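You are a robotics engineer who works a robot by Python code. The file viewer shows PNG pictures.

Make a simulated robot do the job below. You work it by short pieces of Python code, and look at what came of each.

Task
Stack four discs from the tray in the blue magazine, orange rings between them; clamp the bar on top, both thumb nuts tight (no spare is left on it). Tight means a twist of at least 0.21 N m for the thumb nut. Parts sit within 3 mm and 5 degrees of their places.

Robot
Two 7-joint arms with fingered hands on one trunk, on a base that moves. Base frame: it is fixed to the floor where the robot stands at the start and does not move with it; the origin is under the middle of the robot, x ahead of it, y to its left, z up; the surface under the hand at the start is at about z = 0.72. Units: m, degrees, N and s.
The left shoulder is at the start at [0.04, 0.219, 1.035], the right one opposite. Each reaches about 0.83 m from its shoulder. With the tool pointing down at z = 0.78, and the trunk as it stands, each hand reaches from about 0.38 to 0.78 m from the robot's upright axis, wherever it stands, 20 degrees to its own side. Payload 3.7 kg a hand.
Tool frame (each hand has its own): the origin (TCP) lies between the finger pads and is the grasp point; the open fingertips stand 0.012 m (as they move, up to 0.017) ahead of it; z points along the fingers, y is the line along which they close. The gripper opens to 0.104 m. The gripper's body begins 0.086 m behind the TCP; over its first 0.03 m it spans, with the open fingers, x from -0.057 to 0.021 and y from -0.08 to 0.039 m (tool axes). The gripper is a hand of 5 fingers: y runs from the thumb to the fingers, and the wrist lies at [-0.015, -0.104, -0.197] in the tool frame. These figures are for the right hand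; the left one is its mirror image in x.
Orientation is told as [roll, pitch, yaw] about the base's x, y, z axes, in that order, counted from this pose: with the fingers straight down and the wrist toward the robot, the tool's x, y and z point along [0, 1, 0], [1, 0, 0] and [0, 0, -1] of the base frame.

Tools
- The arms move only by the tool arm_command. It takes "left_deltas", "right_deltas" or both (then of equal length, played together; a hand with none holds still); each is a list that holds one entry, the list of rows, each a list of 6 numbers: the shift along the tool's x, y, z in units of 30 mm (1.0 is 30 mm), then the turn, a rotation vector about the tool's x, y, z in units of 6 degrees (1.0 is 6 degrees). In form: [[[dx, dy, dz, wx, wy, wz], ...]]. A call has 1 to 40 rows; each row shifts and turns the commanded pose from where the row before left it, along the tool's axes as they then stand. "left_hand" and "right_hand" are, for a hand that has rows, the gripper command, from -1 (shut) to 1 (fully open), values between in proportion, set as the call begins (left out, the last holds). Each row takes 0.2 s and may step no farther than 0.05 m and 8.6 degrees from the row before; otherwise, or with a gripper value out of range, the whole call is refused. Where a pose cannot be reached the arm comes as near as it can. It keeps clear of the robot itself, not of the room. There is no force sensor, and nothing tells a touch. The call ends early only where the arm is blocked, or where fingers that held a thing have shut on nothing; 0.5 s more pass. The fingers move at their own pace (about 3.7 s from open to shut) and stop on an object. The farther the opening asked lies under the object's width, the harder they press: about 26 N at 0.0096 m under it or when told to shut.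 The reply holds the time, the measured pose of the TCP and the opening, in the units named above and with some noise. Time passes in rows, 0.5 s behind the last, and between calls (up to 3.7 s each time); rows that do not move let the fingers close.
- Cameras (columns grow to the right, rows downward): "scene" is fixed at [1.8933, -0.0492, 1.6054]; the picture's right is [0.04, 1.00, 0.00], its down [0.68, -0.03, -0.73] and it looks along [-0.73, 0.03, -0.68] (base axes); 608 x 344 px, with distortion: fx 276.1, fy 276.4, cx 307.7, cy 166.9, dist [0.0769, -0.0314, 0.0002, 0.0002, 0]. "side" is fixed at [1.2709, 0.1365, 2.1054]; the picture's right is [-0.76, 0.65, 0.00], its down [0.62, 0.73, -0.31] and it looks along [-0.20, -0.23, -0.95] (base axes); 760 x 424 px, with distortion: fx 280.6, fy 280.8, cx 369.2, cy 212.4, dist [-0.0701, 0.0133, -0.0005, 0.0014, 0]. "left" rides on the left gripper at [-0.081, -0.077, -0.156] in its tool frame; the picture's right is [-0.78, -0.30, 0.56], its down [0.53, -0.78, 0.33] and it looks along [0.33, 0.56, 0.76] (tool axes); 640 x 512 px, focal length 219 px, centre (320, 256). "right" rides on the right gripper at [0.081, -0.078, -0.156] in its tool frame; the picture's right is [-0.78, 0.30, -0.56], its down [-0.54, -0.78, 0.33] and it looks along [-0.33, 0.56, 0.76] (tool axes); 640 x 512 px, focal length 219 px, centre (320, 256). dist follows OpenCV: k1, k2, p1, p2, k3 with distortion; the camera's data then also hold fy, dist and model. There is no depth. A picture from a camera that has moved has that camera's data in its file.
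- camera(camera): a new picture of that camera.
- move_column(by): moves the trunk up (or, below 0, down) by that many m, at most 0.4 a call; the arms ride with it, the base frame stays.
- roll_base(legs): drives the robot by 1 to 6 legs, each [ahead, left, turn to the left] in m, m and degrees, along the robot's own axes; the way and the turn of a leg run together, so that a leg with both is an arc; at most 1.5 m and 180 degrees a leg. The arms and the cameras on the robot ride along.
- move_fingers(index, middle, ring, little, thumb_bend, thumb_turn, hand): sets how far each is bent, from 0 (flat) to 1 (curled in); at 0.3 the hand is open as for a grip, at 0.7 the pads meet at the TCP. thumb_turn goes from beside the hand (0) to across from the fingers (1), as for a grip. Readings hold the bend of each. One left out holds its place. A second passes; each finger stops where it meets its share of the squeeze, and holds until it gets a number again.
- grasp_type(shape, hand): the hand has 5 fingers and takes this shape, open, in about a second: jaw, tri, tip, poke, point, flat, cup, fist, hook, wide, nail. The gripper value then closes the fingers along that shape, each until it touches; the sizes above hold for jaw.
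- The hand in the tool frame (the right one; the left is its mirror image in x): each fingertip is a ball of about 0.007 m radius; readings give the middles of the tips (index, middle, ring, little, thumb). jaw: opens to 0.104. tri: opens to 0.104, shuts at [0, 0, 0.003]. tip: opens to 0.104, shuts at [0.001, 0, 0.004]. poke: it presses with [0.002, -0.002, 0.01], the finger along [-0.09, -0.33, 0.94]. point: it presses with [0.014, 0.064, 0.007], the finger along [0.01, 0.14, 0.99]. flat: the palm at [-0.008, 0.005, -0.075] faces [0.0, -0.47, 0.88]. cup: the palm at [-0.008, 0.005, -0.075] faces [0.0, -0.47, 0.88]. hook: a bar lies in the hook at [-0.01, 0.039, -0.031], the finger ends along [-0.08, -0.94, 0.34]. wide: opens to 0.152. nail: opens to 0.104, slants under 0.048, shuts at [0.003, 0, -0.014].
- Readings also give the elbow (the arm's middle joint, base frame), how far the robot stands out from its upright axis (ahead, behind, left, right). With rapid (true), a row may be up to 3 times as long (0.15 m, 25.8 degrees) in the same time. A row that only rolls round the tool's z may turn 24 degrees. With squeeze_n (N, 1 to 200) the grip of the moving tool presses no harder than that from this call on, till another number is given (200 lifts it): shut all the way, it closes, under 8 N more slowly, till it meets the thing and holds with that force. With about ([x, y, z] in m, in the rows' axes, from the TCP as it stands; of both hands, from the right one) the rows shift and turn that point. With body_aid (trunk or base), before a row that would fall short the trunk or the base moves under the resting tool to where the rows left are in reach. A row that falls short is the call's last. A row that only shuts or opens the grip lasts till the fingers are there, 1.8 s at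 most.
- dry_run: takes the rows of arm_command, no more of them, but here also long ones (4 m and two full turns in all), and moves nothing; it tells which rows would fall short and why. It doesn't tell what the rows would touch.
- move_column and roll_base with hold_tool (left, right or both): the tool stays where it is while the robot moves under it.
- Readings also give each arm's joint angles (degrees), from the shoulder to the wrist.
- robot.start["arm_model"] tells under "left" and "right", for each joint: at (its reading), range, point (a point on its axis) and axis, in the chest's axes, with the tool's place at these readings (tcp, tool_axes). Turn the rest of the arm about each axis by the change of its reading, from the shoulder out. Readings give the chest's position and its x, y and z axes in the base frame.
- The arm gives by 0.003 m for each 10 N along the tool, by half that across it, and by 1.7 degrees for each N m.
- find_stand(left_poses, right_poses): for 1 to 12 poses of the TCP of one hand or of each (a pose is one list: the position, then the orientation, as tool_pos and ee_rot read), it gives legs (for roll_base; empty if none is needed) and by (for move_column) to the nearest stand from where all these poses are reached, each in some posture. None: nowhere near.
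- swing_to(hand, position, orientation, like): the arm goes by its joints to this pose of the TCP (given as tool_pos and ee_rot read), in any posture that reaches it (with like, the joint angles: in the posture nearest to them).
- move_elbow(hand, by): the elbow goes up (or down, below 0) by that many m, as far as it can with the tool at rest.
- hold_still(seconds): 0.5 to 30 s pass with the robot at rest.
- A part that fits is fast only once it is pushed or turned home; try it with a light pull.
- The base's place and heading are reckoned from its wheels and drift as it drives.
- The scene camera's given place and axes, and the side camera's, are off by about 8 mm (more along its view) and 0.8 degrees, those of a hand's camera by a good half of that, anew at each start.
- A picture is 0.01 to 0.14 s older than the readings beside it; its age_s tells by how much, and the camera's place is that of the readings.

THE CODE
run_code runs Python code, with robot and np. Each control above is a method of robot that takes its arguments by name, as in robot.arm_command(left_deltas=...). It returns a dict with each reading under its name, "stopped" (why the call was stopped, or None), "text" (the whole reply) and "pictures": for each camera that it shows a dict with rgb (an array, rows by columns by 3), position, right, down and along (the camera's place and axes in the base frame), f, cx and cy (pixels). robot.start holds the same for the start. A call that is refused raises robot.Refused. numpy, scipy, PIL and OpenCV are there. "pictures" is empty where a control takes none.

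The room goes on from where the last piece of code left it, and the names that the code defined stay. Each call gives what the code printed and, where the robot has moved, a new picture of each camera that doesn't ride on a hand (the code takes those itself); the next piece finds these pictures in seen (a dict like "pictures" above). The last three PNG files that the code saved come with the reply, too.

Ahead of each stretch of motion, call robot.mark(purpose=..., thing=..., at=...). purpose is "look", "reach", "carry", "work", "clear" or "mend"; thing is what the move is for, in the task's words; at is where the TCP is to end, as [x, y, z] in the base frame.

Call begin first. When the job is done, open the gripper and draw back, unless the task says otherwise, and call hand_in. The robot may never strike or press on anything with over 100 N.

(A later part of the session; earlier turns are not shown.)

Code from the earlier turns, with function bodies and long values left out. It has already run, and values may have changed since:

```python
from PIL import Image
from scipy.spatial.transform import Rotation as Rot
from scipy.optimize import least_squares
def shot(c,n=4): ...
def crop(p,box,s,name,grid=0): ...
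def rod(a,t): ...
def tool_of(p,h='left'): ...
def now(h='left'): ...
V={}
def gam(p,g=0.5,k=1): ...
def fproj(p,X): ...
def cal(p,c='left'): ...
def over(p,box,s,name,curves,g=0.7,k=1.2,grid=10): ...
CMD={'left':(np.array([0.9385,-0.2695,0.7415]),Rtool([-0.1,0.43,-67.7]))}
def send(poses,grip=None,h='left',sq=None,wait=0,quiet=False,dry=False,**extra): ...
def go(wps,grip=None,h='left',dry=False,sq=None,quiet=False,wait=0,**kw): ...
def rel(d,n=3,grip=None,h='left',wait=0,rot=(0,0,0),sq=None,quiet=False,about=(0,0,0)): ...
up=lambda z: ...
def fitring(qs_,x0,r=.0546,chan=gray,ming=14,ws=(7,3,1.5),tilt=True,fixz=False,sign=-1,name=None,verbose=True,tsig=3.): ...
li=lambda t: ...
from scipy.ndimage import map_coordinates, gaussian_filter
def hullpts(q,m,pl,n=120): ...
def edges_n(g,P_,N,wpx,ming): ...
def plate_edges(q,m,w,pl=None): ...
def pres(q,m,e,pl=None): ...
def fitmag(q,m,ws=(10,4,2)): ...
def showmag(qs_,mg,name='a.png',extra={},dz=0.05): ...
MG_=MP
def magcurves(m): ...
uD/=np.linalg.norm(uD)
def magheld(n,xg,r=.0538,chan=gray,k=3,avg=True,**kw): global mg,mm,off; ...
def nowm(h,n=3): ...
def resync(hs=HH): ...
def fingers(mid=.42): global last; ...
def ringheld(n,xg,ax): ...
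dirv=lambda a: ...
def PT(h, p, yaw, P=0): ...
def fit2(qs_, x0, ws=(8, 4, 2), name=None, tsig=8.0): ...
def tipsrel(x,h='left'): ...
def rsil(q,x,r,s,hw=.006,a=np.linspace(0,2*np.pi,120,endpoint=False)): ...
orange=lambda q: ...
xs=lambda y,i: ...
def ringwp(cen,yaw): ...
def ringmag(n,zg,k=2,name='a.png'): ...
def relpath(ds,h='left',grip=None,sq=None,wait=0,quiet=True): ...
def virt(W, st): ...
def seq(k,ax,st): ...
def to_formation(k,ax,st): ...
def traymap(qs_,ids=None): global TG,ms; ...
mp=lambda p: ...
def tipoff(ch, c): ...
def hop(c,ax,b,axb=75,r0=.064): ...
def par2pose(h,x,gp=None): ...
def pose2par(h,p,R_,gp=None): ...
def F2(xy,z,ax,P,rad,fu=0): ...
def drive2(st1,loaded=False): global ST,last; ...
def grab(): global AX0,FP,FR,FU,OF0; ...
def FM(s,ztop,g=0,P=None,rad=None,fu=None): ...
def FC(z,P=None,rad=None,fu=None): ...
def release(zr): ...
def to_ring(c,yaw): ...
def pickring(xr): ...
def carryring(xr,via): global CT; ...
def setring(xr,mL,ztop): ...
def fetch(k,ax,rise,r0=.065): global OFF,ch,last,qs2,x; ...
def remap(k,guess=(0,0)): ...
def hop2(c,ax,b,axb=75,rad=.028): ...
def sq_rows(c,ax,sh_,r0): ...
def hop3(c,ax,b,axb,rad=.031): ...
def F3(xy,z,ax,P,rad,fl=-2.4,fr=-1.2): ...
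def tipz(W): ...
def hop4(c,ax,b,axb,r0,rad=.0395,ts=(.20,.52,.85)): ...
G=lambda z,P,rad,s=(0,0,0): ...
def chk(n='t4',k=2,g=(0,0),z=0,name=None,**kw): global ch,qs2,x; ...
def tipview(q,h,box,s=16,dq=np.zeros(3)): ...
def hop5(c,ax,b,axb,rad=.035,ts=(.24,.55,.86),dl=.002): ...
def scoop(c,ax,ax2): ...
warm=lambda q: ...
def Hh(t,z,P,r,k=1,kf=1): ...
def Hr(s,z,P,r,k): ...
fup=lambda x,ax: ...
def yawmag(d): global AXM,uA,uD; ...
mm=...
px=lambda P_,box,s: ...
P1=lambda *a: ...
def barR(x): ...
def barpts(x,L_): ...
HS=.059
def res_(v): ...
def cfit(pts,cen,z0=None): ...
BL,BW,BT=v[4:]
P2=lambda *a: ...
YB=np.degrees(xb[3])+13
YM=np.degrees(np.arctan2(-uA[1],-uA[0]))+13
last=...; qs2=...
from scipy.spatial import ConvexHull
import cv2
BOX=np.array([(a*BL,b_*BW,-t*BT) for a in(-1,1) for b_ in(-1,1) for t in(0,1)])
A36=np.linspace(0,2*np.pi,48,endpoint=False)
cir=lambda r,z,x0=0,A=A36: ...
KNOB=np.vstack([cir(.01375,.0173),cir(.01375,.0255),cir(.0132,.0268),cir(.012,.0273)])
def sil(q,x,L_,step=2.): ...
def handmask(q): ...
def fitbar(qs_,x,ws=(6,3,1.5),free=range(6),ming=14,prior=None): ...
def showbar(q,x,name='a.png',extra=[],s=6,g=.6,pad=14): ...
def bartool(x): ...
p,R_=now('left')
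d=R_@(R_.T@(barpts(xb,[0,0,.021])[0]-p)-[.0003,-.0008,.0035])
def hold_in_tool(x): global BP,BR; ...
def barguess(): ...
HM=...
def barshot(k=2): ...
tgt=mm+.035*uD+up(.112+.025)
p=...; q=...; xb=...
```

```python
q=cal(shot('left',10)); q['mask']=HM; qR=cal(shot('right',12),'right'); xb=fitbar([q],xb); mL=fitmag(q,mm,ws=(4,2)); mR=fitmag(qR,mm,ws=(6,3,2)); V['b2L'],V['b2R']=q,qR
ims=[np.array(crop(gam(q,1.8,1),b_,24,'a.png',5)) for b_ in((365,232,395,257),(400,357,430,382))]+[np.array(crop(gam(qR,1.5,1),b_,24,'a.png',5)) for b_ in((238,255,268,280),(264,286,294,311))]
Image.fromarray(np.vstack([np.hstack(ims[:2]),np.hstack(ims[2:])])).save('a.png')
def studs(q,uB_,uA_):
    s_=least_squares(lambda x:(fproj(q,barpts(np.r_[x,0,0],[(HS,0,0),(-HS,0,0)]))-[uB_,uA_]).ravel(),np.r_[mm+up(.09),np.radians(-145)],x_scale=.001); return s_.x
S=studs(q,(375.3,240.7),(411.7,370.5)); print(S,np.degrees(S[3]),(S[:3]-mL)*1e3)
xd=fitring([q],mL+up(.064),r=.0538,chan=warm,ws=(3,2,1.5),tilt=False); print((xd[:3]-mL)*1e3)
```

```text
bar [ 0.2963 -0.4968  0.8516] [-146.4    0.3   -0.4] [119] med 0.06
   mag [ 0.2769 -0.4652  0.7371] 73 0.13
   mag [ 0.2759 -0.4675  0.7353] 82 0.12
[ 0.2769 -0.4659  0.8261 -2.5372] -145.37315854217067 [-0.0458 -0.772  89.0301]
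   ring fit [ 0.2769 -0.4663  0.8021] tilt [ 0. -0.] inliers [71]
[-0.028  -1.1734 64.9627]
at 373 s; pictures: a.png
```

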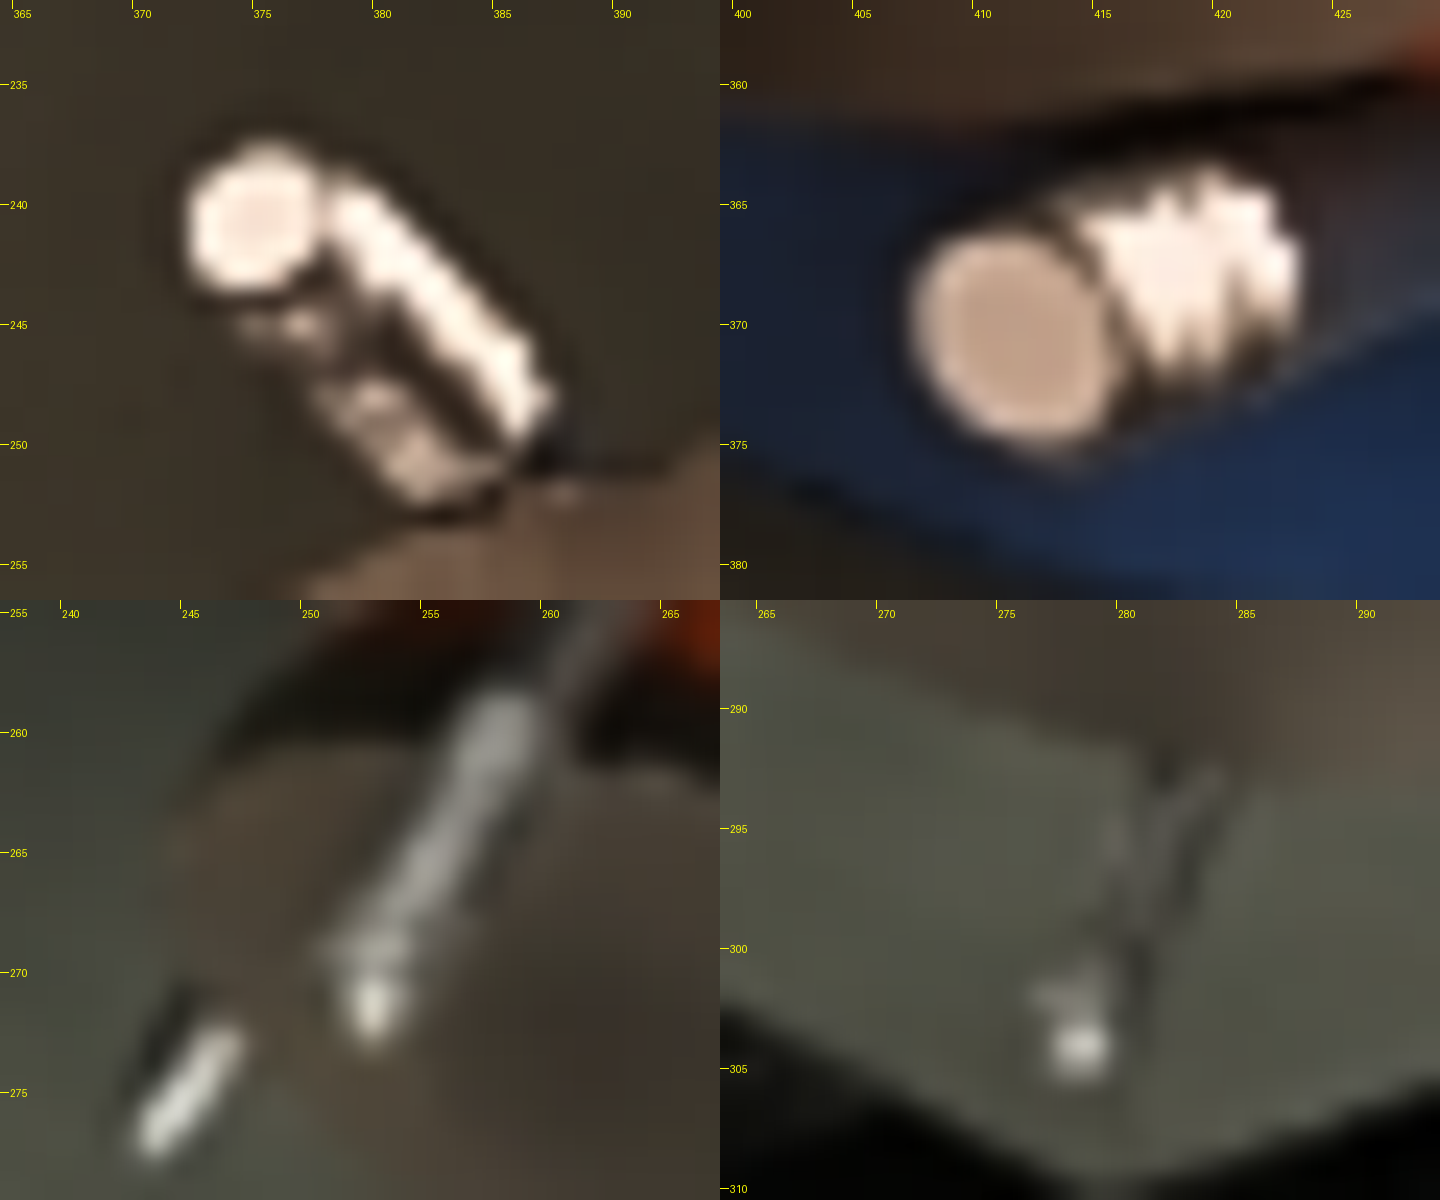

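```python
S=studs(q,(375.1,240.6),(411.6,370.5)); SO=S[:3]-mL; SY=S[3]; DO=S[:3]-xd[:3]; print(SO,np.degrees(SY))
def baralign(k=4,name='a.png'):
    global q,xb,mL,xd,eB,eY
    q,xb=barshot(k); mL=fitmag(q,mm,ws=(6,3,2)); xd=fitring([q],mL+SO-DO,r=.0538,chan=warm,ws=(2,1.5),tilt=False,fixz=True,verbose=False); s0=mL+SO; s1=xd[:3]+DO
    st=np.r_[(s0+s1)/2,SY,0,0]; ho=barpts(xb,[(HS,0,-BT),(-HS,0,-BT)]); su=barpts(st,[(HS,0,0),(-HS,0,0)])
    eB=(ho-su).mean(0); eY=np.degrees(xb[3]-SY); print('  holes - studs (B,A)',((ho-su)*1e3).round(1).tolist(),'yaw',eY.round(2),'plate-disc',((s0-s1)*1e3).round(1))
    showbar(q,xb,name,extra=[(s+cir(.0031,0)[::4],'lime') for s in su],s=7,pad=22)
def barmove(d,dy,ts=(.35,.8,1.),tz=None):
    p,R_=CMD['left']; tz=tz or ts
    return send([(p+np.array(d)*[t,t,z],rod(np.array([0,0,1.]),np.radians(dy*t))@R_) for t,z in zip(ts,tz)],quiet=True)
d=S[:3]+up(.0045)-barpts(xb,[0,0,-BT])[0]
barmove(d,np.degrees(SY-xb[3]),(.25,.65,.92,1),(.15,.45,.8,1)); baralign()
```

```text
[-0.     -0.0008  0.0893] -145.32766161128703
  !! left joints allow a turn about the tool's z of [20.0, -160.0]
  rows 4 err mm [ 0.8 -1.   1.2] deg(tool) [0.07 0.02 0.6 ] w 0.0188
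   bar [ 0.277  -0.4641  0.8354] [-145.8    0.9   -0.3] [88] med 0.06
   knob(21mm) in tool [-0.8 -0.8  4.3] tips in bar [[18.5, -3.9, 20.6], [13.9, 14.1, 21.1], [-17.6, -3.7, 22.5]]
   mag [ 0.2762 -0.4655  0.7364] 62 0.13
  holes - studs (B,A) [[0.6, 2.2, 1.7], [1.2, 1.4, 3.3]] yaw -0.47 plate-disc [-0.1 -0.9  0. ]
at 374 s; pictures: scene, side, a.png
```

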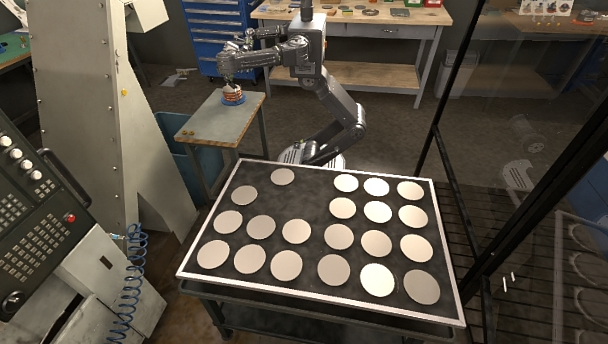

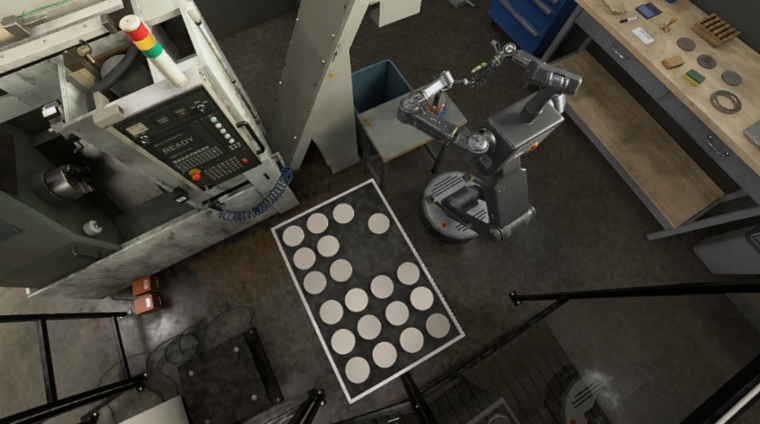

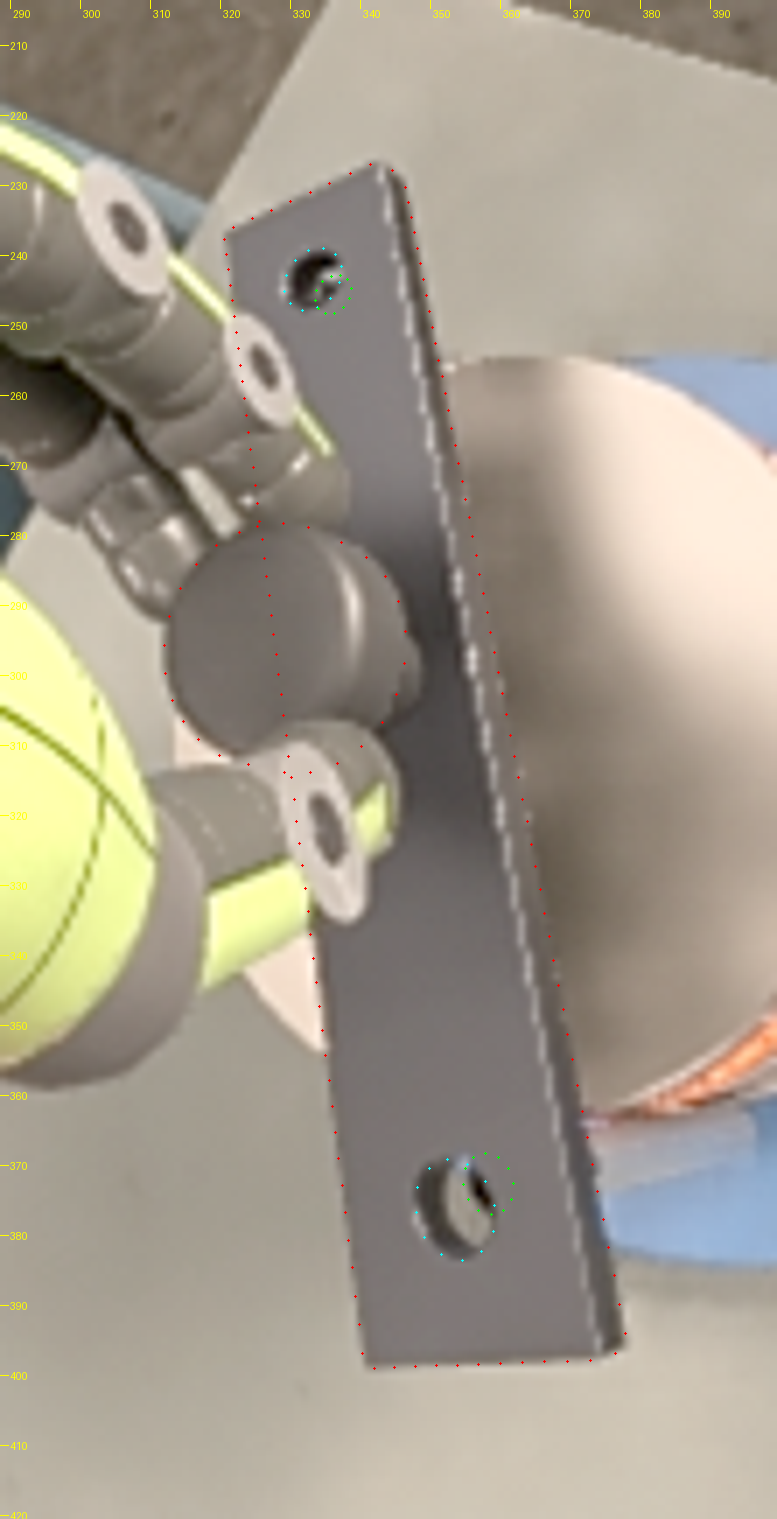

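```python
barmove(-eB*[1.2,1.2,0],-eY*1.2,(1,)); baralign()
```

```text
!! left joints allow a turn about the tool's z of [20.0, -160.0]
  rows 1 err mm [ 3.8 -2.6  1.1] deg(tool) [ 0.33  0.1  -0.01] w 0.0188
   bar [ 0.2792 -0.4681  0.8352] [-144.7    1.    -0.4] [85] med 0.07
   knob(21mm) in tool [-0.6 -0.8  4.4] tips in bar [[18.5, -4.0, 20.7], [14.0, 14.0, 21.2], [-17.5, -3.9, 22.6]]
   mag [ 0.2791 -0.4661  0.7365] 65 0.15
  holes - studs (B,A) [[0.5, -1.9, 1.2], [-0.2, -0.9, 3.1]] yaw 0.62 plate-disc [-0.  -0.8  0. ]
at 375 s; pictures: scene, side, a.png
```

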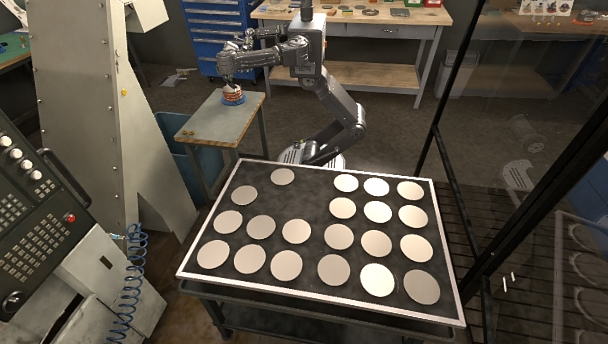

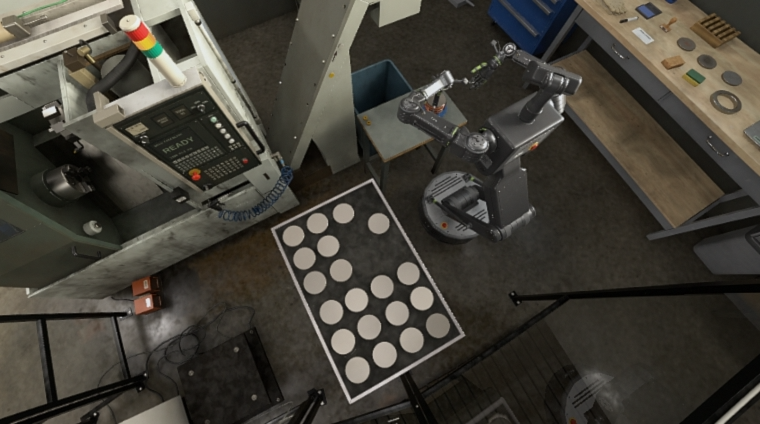

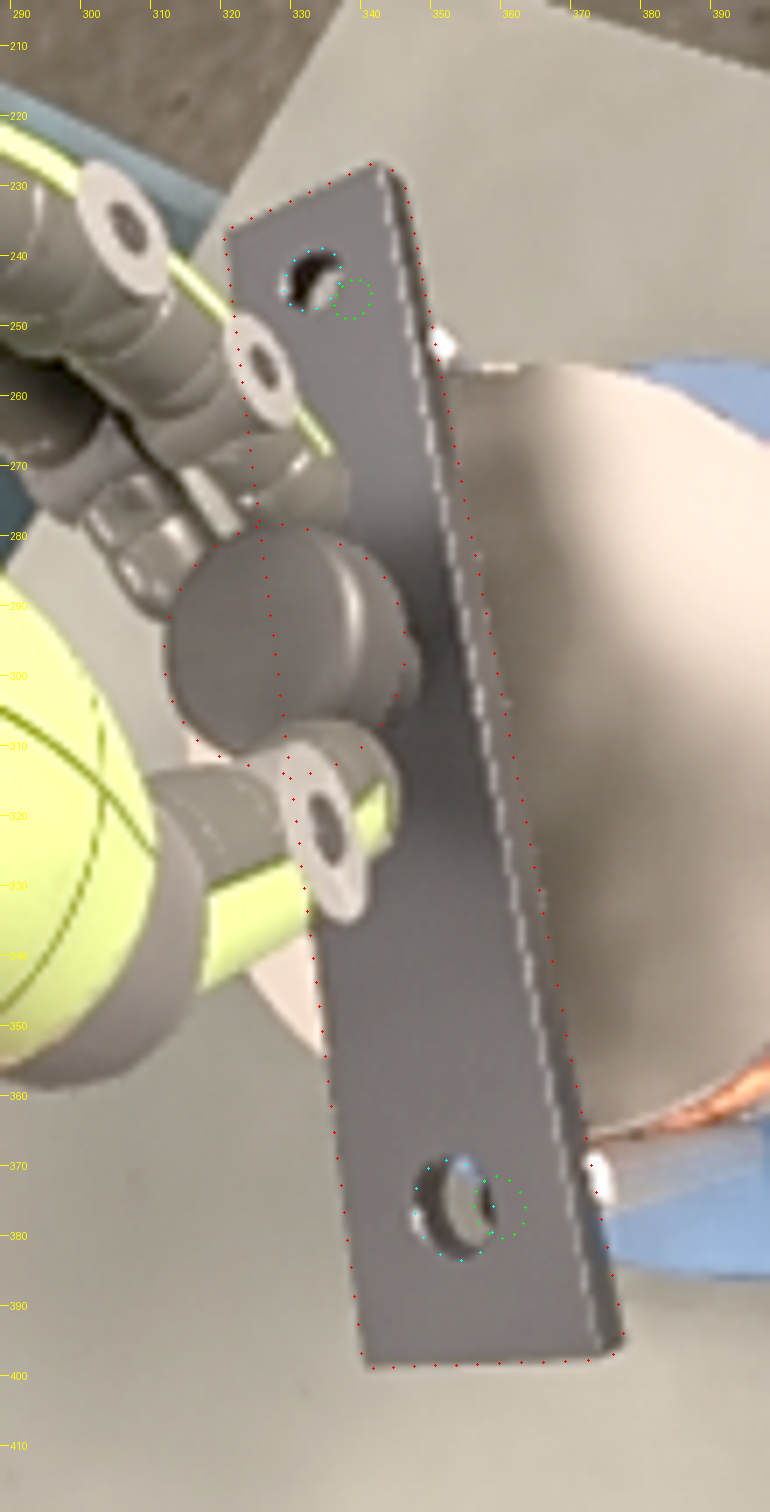

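```python
import inspect
robot.mark(purpose="carry",thing="bar",at=(mm+up(.096)).tolist())
barmove((-0.0001,0.0011,0),-0.3,ts=(.6,1.))
baralign()
```

```text
!! left joints allow a turn about the tool's z of [20.0, -160.0]
  rows 2 err mm [ 1.3 -1.2  1.5] deg(tool) [0.28 0.01 0.17] w 0.0189
   bar [ 0.2766 -0.4655  0.8358] [-143.2    0.8   -0.6] [87] med 0.06
   knob(21mm) in tool [-0.7 -0.8  4.3] tips in bar [[18.2, -3.5, 21.9], [13.3, 13.5, 20.9], [-16.0, -4.7, 22.6]]
   mag [ 0.2767 -0.4653  0.737 ] 63 0.12
  holes - studs (B,A) [[1.2, -1.5, 1.3], [-1.4, 2.1, 3.3]] yaw 2.14 plate-disc [-0.3 -0.8  0. ]
at 376 s; pictures: scene, side, a.png
```

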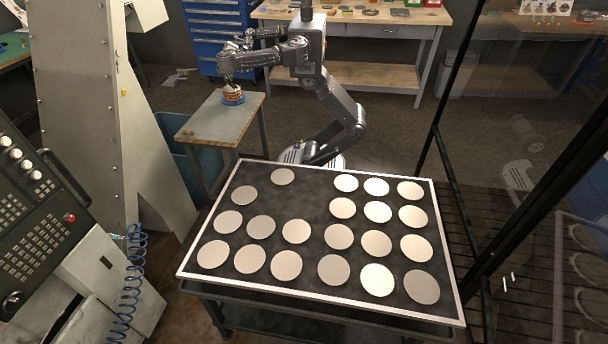

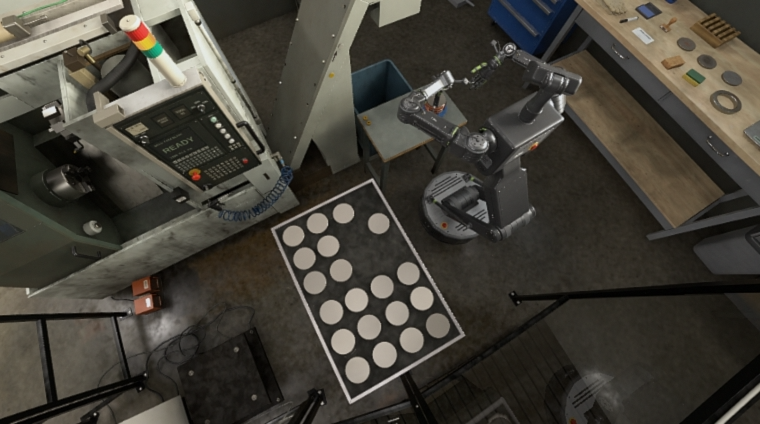

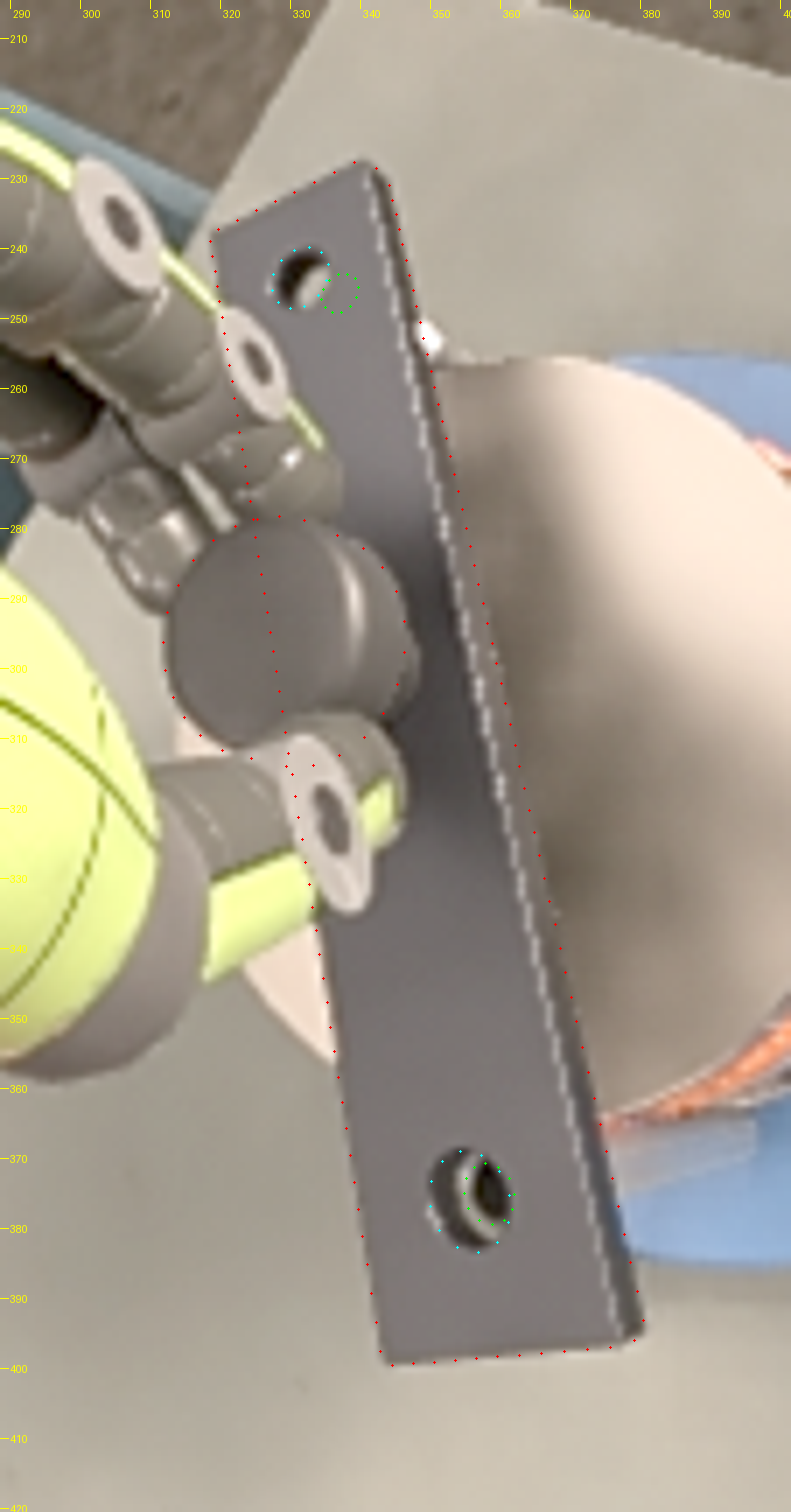

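```python
for i in range(2):
    baralign(6)
    p_,R_=tool_of(q,'left'); print('bar x in tool',(R_.T@barR(xb)[:,0]).round(4), np.degrees(np.arctan2(*(R_.T@barR(xb)[:,0])[[1,0]])))
qr=cal(shot('right',6)); crop(gam(qr,.7),(225,195,345,315),8,'b.png',10)
```

```text
   bar [ 0.2766 -0.4655  0.8358] [-143.2    0.7   -0.7] [89] med 0.06
   knob(21mm) in tool [-0.8 -0.8  4.3] tips in bar [[18.2, -3.5, 21.9], [13.3, 13.5, 20.9], [-16.0, -4.7, 22.7]]
   mag [ 0.2767 -0.4654  0.737 ] 63 0.12
  holes - studs (B,A) [[1.2, -1.5, 1.2], [-1.4, 2.1, 3.2]] yaw 2.14 plate-disc [-0.3 -0.9  0. ]
bar x in tool [-0.2074  0.9782 -0.0007] 101.97233565609467
   bar [ 0.2766 -0.4655  0.8358] [-143.2    0.7   -0.7] [89] med 0.07
   knob(21mm) in tool [-0.8 -0.8  4.3] tips in bar [[18.2, -3.5, 21.9], [13.3, 13.5, 20.9], [-16.0, -4.7, 22.7]]
   mag [ 0.2767 -0.4654  0.737 ] 63 0.12
  holes - studs (B,A) [[1.2, -1.5, 1.2], [-1.4, 2.1, 3.2]] yaw 2.14 plate-disc [-0.3 -0.8  0. ]
bar x in tool [-0.2075  0.9782 -0.0007] 101.97370624702572
at 376 s; pictures: a.png, b.png
```

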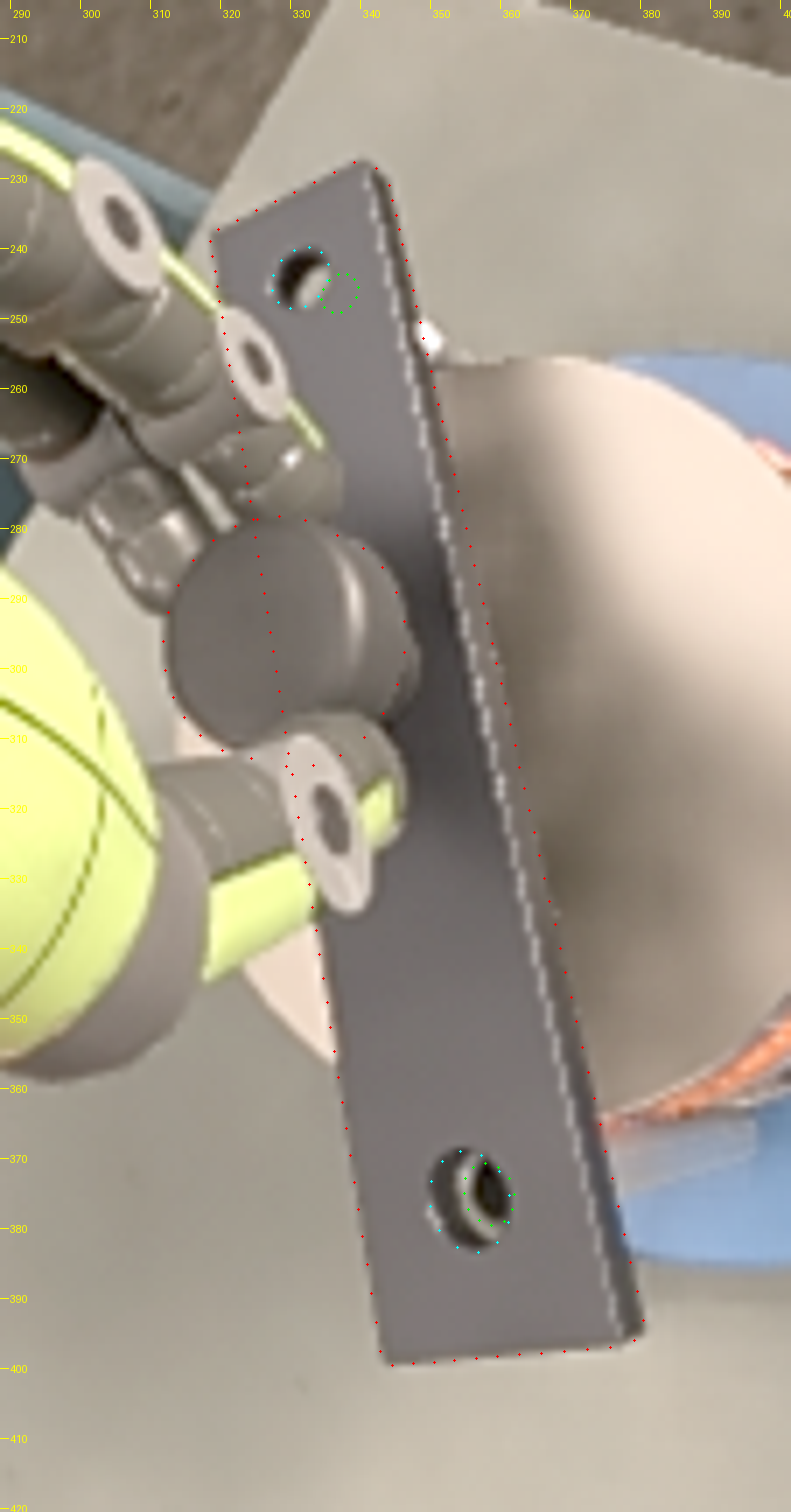

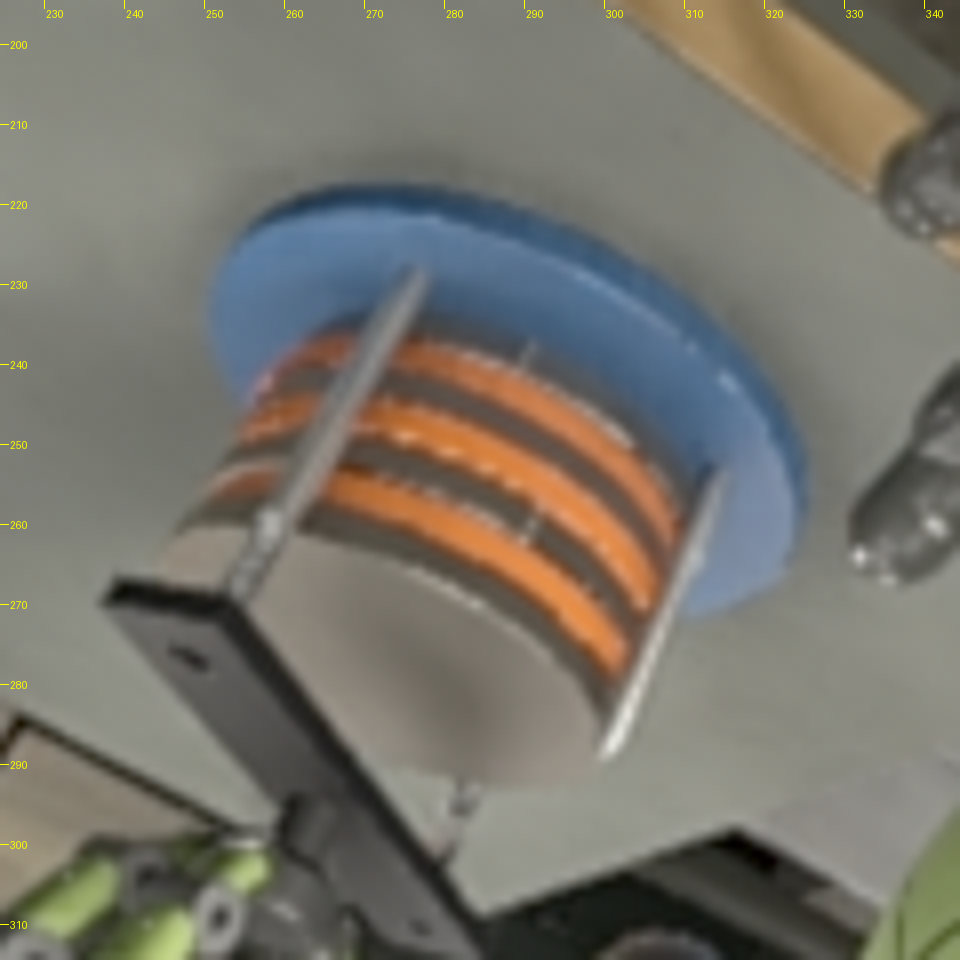

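```python
def barin():
    p_,R_=tool_of(q,'left'); v=R_.T@barR(xb)[:,0]; print('bar x in tool',v.round(4), np.degrees(np.arctan2(v[1],v[0])).round(2),'tool yaw',np.degrees(np.arctan2(R_[1,1],R_[0,1])).round(2))
barmove((0.0001,-0.0002,0.0008),-1.6,ts=(.3,.8,1.),tz=(1.5,1.5,1.))
baralign(); barin()
```

```text
!! left joints allow a turn about the tool's z of [20.0, -160.0]
  rows 3 err mm [ 0.9 -2.1  3.4] deg(tool) [ 0.13 -0.27  0.02] w 0.0185
   bar [ 0.2762 -0.4666  0.8385] [-143.9    0.7   -0.4] [88] med 0.06
   knob(21mm) in tool [-0.8 -0.8  4.3] tips in bar [[18.2, -3.7, 21.9], [13.6, 12.6, 22.7], [-16.0, -4.5, 22.7]]
   mag [ 0.2769 -0.4659  0.7377] 63 0.15
  holes - studs (B,A) [[0.1, -1.3, 3.6], [-1.6, 1.1, 5.0]] yaw 1.43 plate-disc [-0.1 -0.6 -0. ]
bar x in tool [-0.1948  0.9808 -0.002 ] 101.23 tool yaw -132.66
at 376 s; pictures: scene, side, a.png
```

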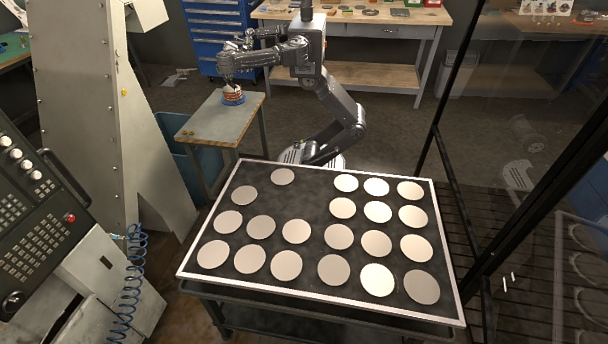

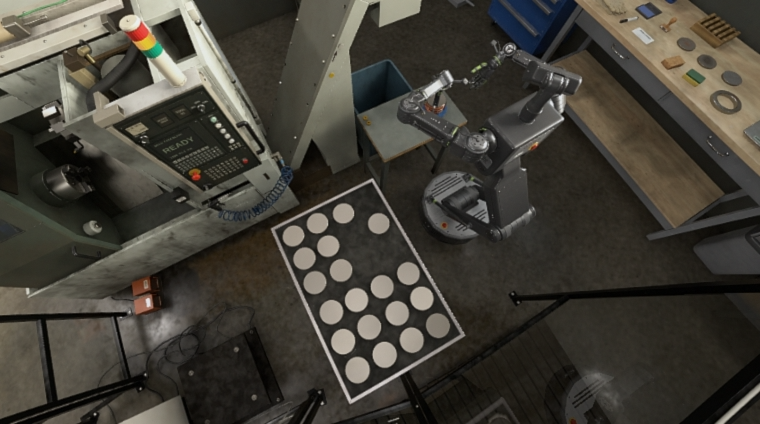

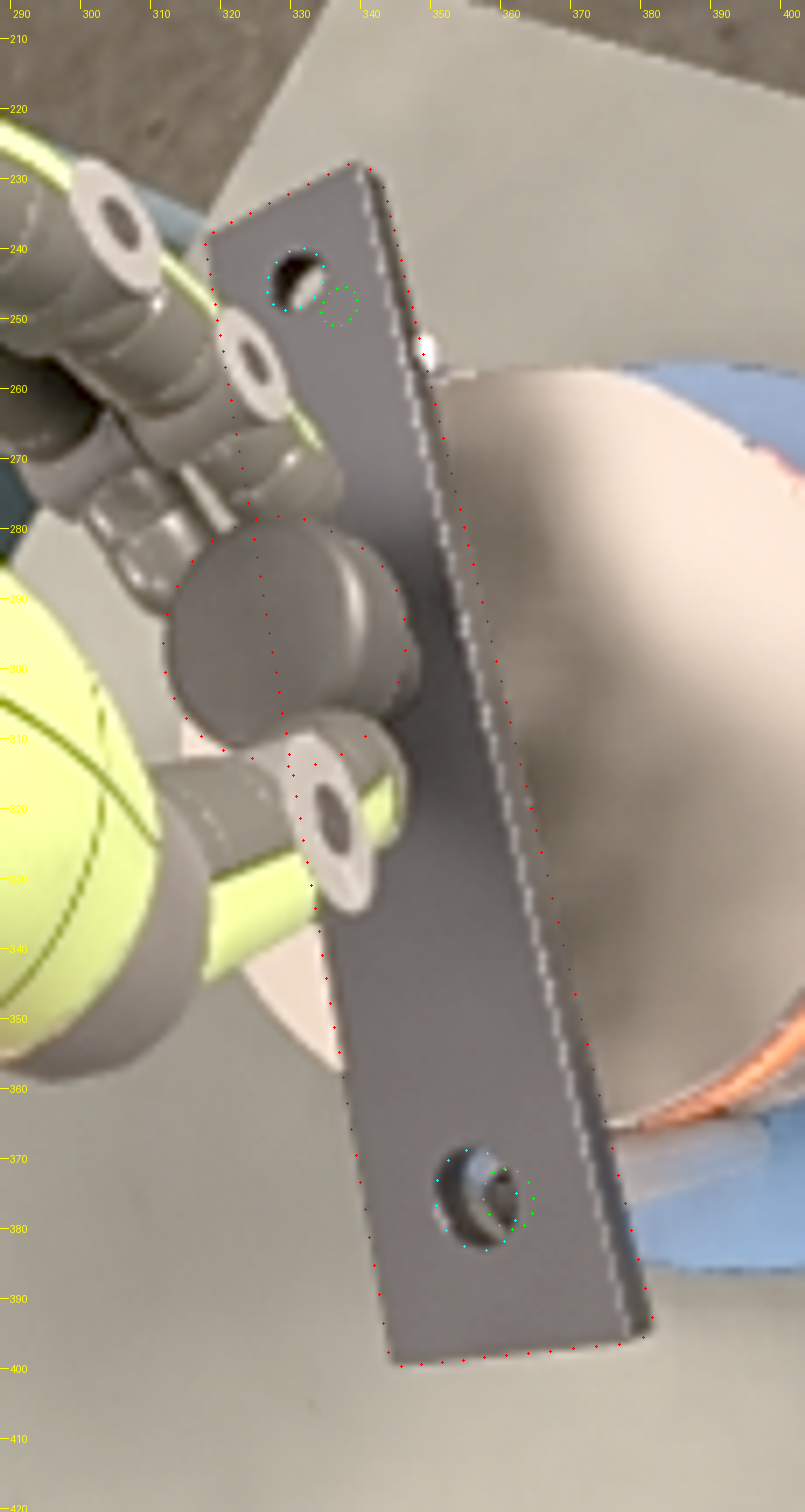

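```python
barmove((0.0007,0.0001,-0.009),-1.9,ts=(.6,.95,1.,1.,1.),tz=(.1,.25,.5,.75,1.))
baralign(); barin()
```

```text
!! left joints allow a turn about the tool's z of [20.0, -160.0]
  rows 5 err mm [ 2.4 -2.1  2. ] deg(tool) [ 0.02  0.15 -0.06] w 0.0188
   bar [ 0.2792 -0.4686  0.8304] [-144.3   19.8   10.3] [101] med 0.15
   knob(21mm) in tool [8.8 2.3 3.6] tips in bar [[16.8, -13.2, 16.5], [14.1, 1.4, 22.2], [-17.4, -13.3, 15.8]]
   mag [ 0.2789 -0.4659  0.7368] 61 0.12
  holes - studs (B,A) [[-0.6, -0.3, -5.6], [-1.2, 0.3, 0.8]] yaw 1.02 plate-disc [ 0.1 -1.   0. ]
bar x in tool [-0.1811  0.9826  0.041 ] 100.44 tool yaw -134.48
at 378 s; pictures: scene, side, a.png
```

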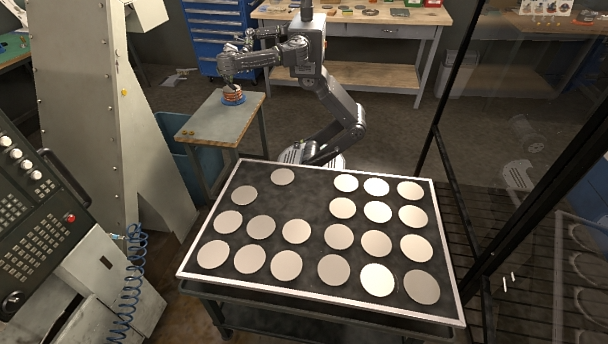

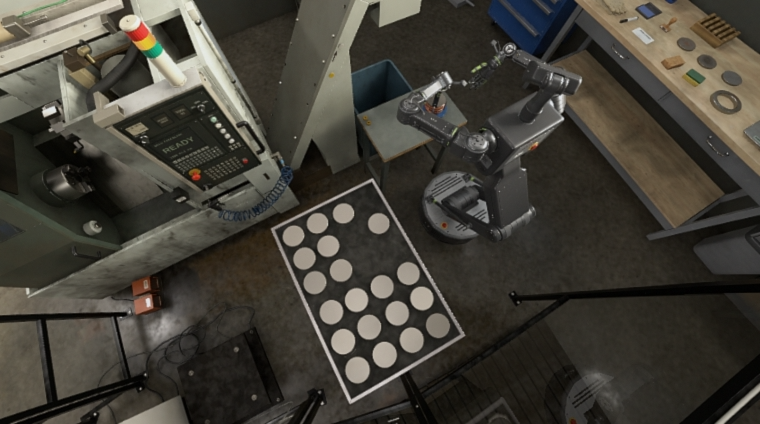

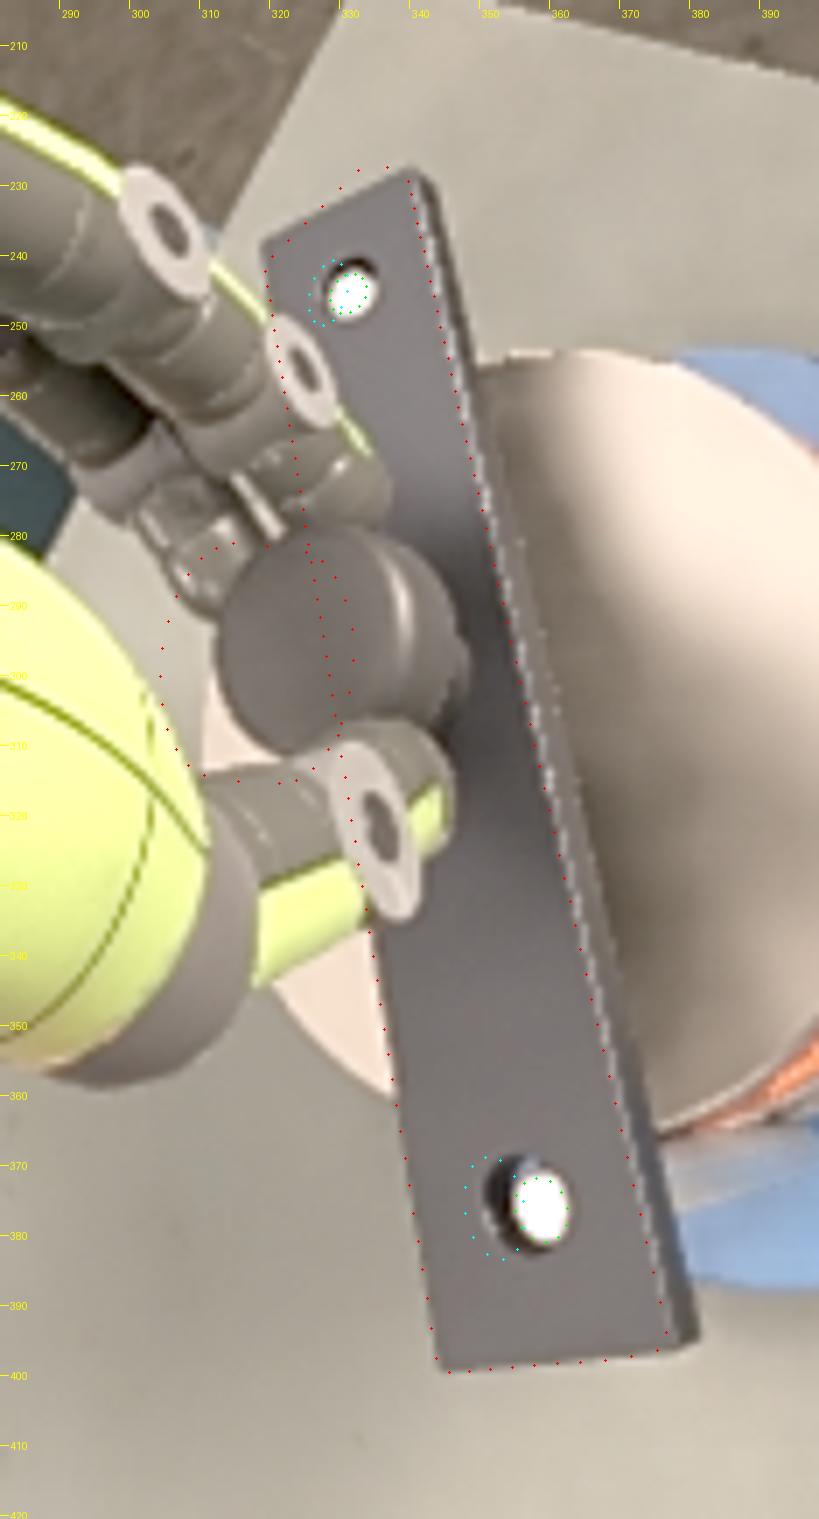

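```python
x0=np.r_[.2785,-.4665,.829,np.radians(-145),0,0]
xb=fitbar([q],x0,ws=(3,2,1.5)); hold_in_tool(xb); bartool(xb)
def barshot(k=2):
    q=cal(shot('left',k)); q['mask']=HM; x=fitbar([q],barguess(),ws=(3,2,1.5)); hold_in_tool(x); bartool(x); return q,x
baralign(); barin()
```

```text
bar [ 0.2784 -0.4664  0.8279] [-146.2    0.4   -0.4] [75] med 0.05
   knob(21mm) in tool [-0.9 -1.   4.4] tips in bar [[18.4, -3.3, 22.0], [15.3, 12.3, 21.8], [-15.8, -4.4, 22.9]]
   bar [ 0.2784 -0.4664  0.8279] [-146.2    0.3   -0.4] [76] med 0.05
   knob(21mm) in tool [-0.9 -1.   4.5] tips in bar [[18.4, -3.3, 22.0], [15.3, 12.3, 21.8], [-15.8, -4.4, 22.9]]
   mag [ 0.279  -0.4659  0.7368] 61 0.11
  holes - studs (B,A) [[-0.9, 0.5, -5.9], [0.1, -0.9, -4.9]] yaw -0.83 plate-disc [ 0.1 -1.   0. ]
bar x in tool [-0.2023  0.9793 -0.0048] 101.67 tool yaw -134.48
at 378 s; pictures: a.png
```

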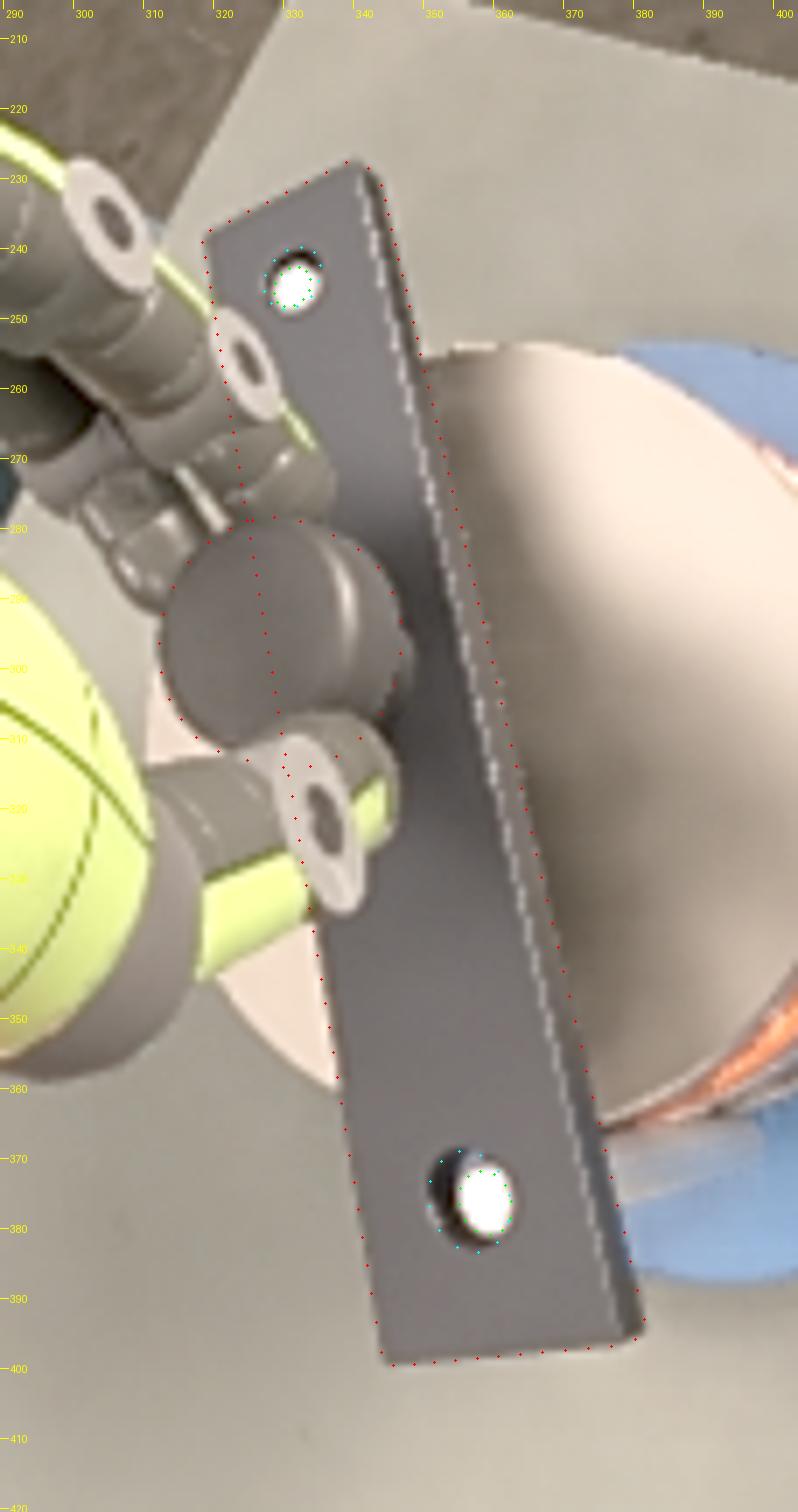

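```python
barmove((0.0003,0.0002,-0.0195),0.4,ts=(.5,1,1,1,1,1),tz=(.15,.38,.6,.8,.93,1.))
baralign(); barin(); print('bar top above plate',xb[2]-mL[2],'disc',xd[:3]-mL)
```

```text
!! left joints allow a turn about the tool's z of [20.0, -160.0]
  rows 6 err mm [ 0.1 -1.5  2.4] deg(tool) [ 0.01 -0.05  0.26] w 0.0184
   bar [ 0.2764 -0.4662  0.8089] [-145.4   -0.5    0.4] [103] med 0.06
   knob(21mm) in tool [-0.7 -1.   4.3] tips in bar [[18.4, -3.8, 21.6], [14.3, 11.6, 21.0], [-15.8, -4.5, 23.1]]
   mag [ 0.2772 -0.4662  0.736 ] 58 0.16
  holes - studs (B,A) [[-0.8, 0.6, -23.1], [-0.7, 0.5, -24.2]] yaw -0.07 plate-disc [ 0.1 -0.4  0. ]
bar x in tool [-0.1907  0.9814 -0.0229] 101.0 tool yaw -134.4
bar top above plate 0.07288445697215151 disc [-0.0001 -0.0008  0.065 ]
at 379 s; pictures: scene, side, a.png
```

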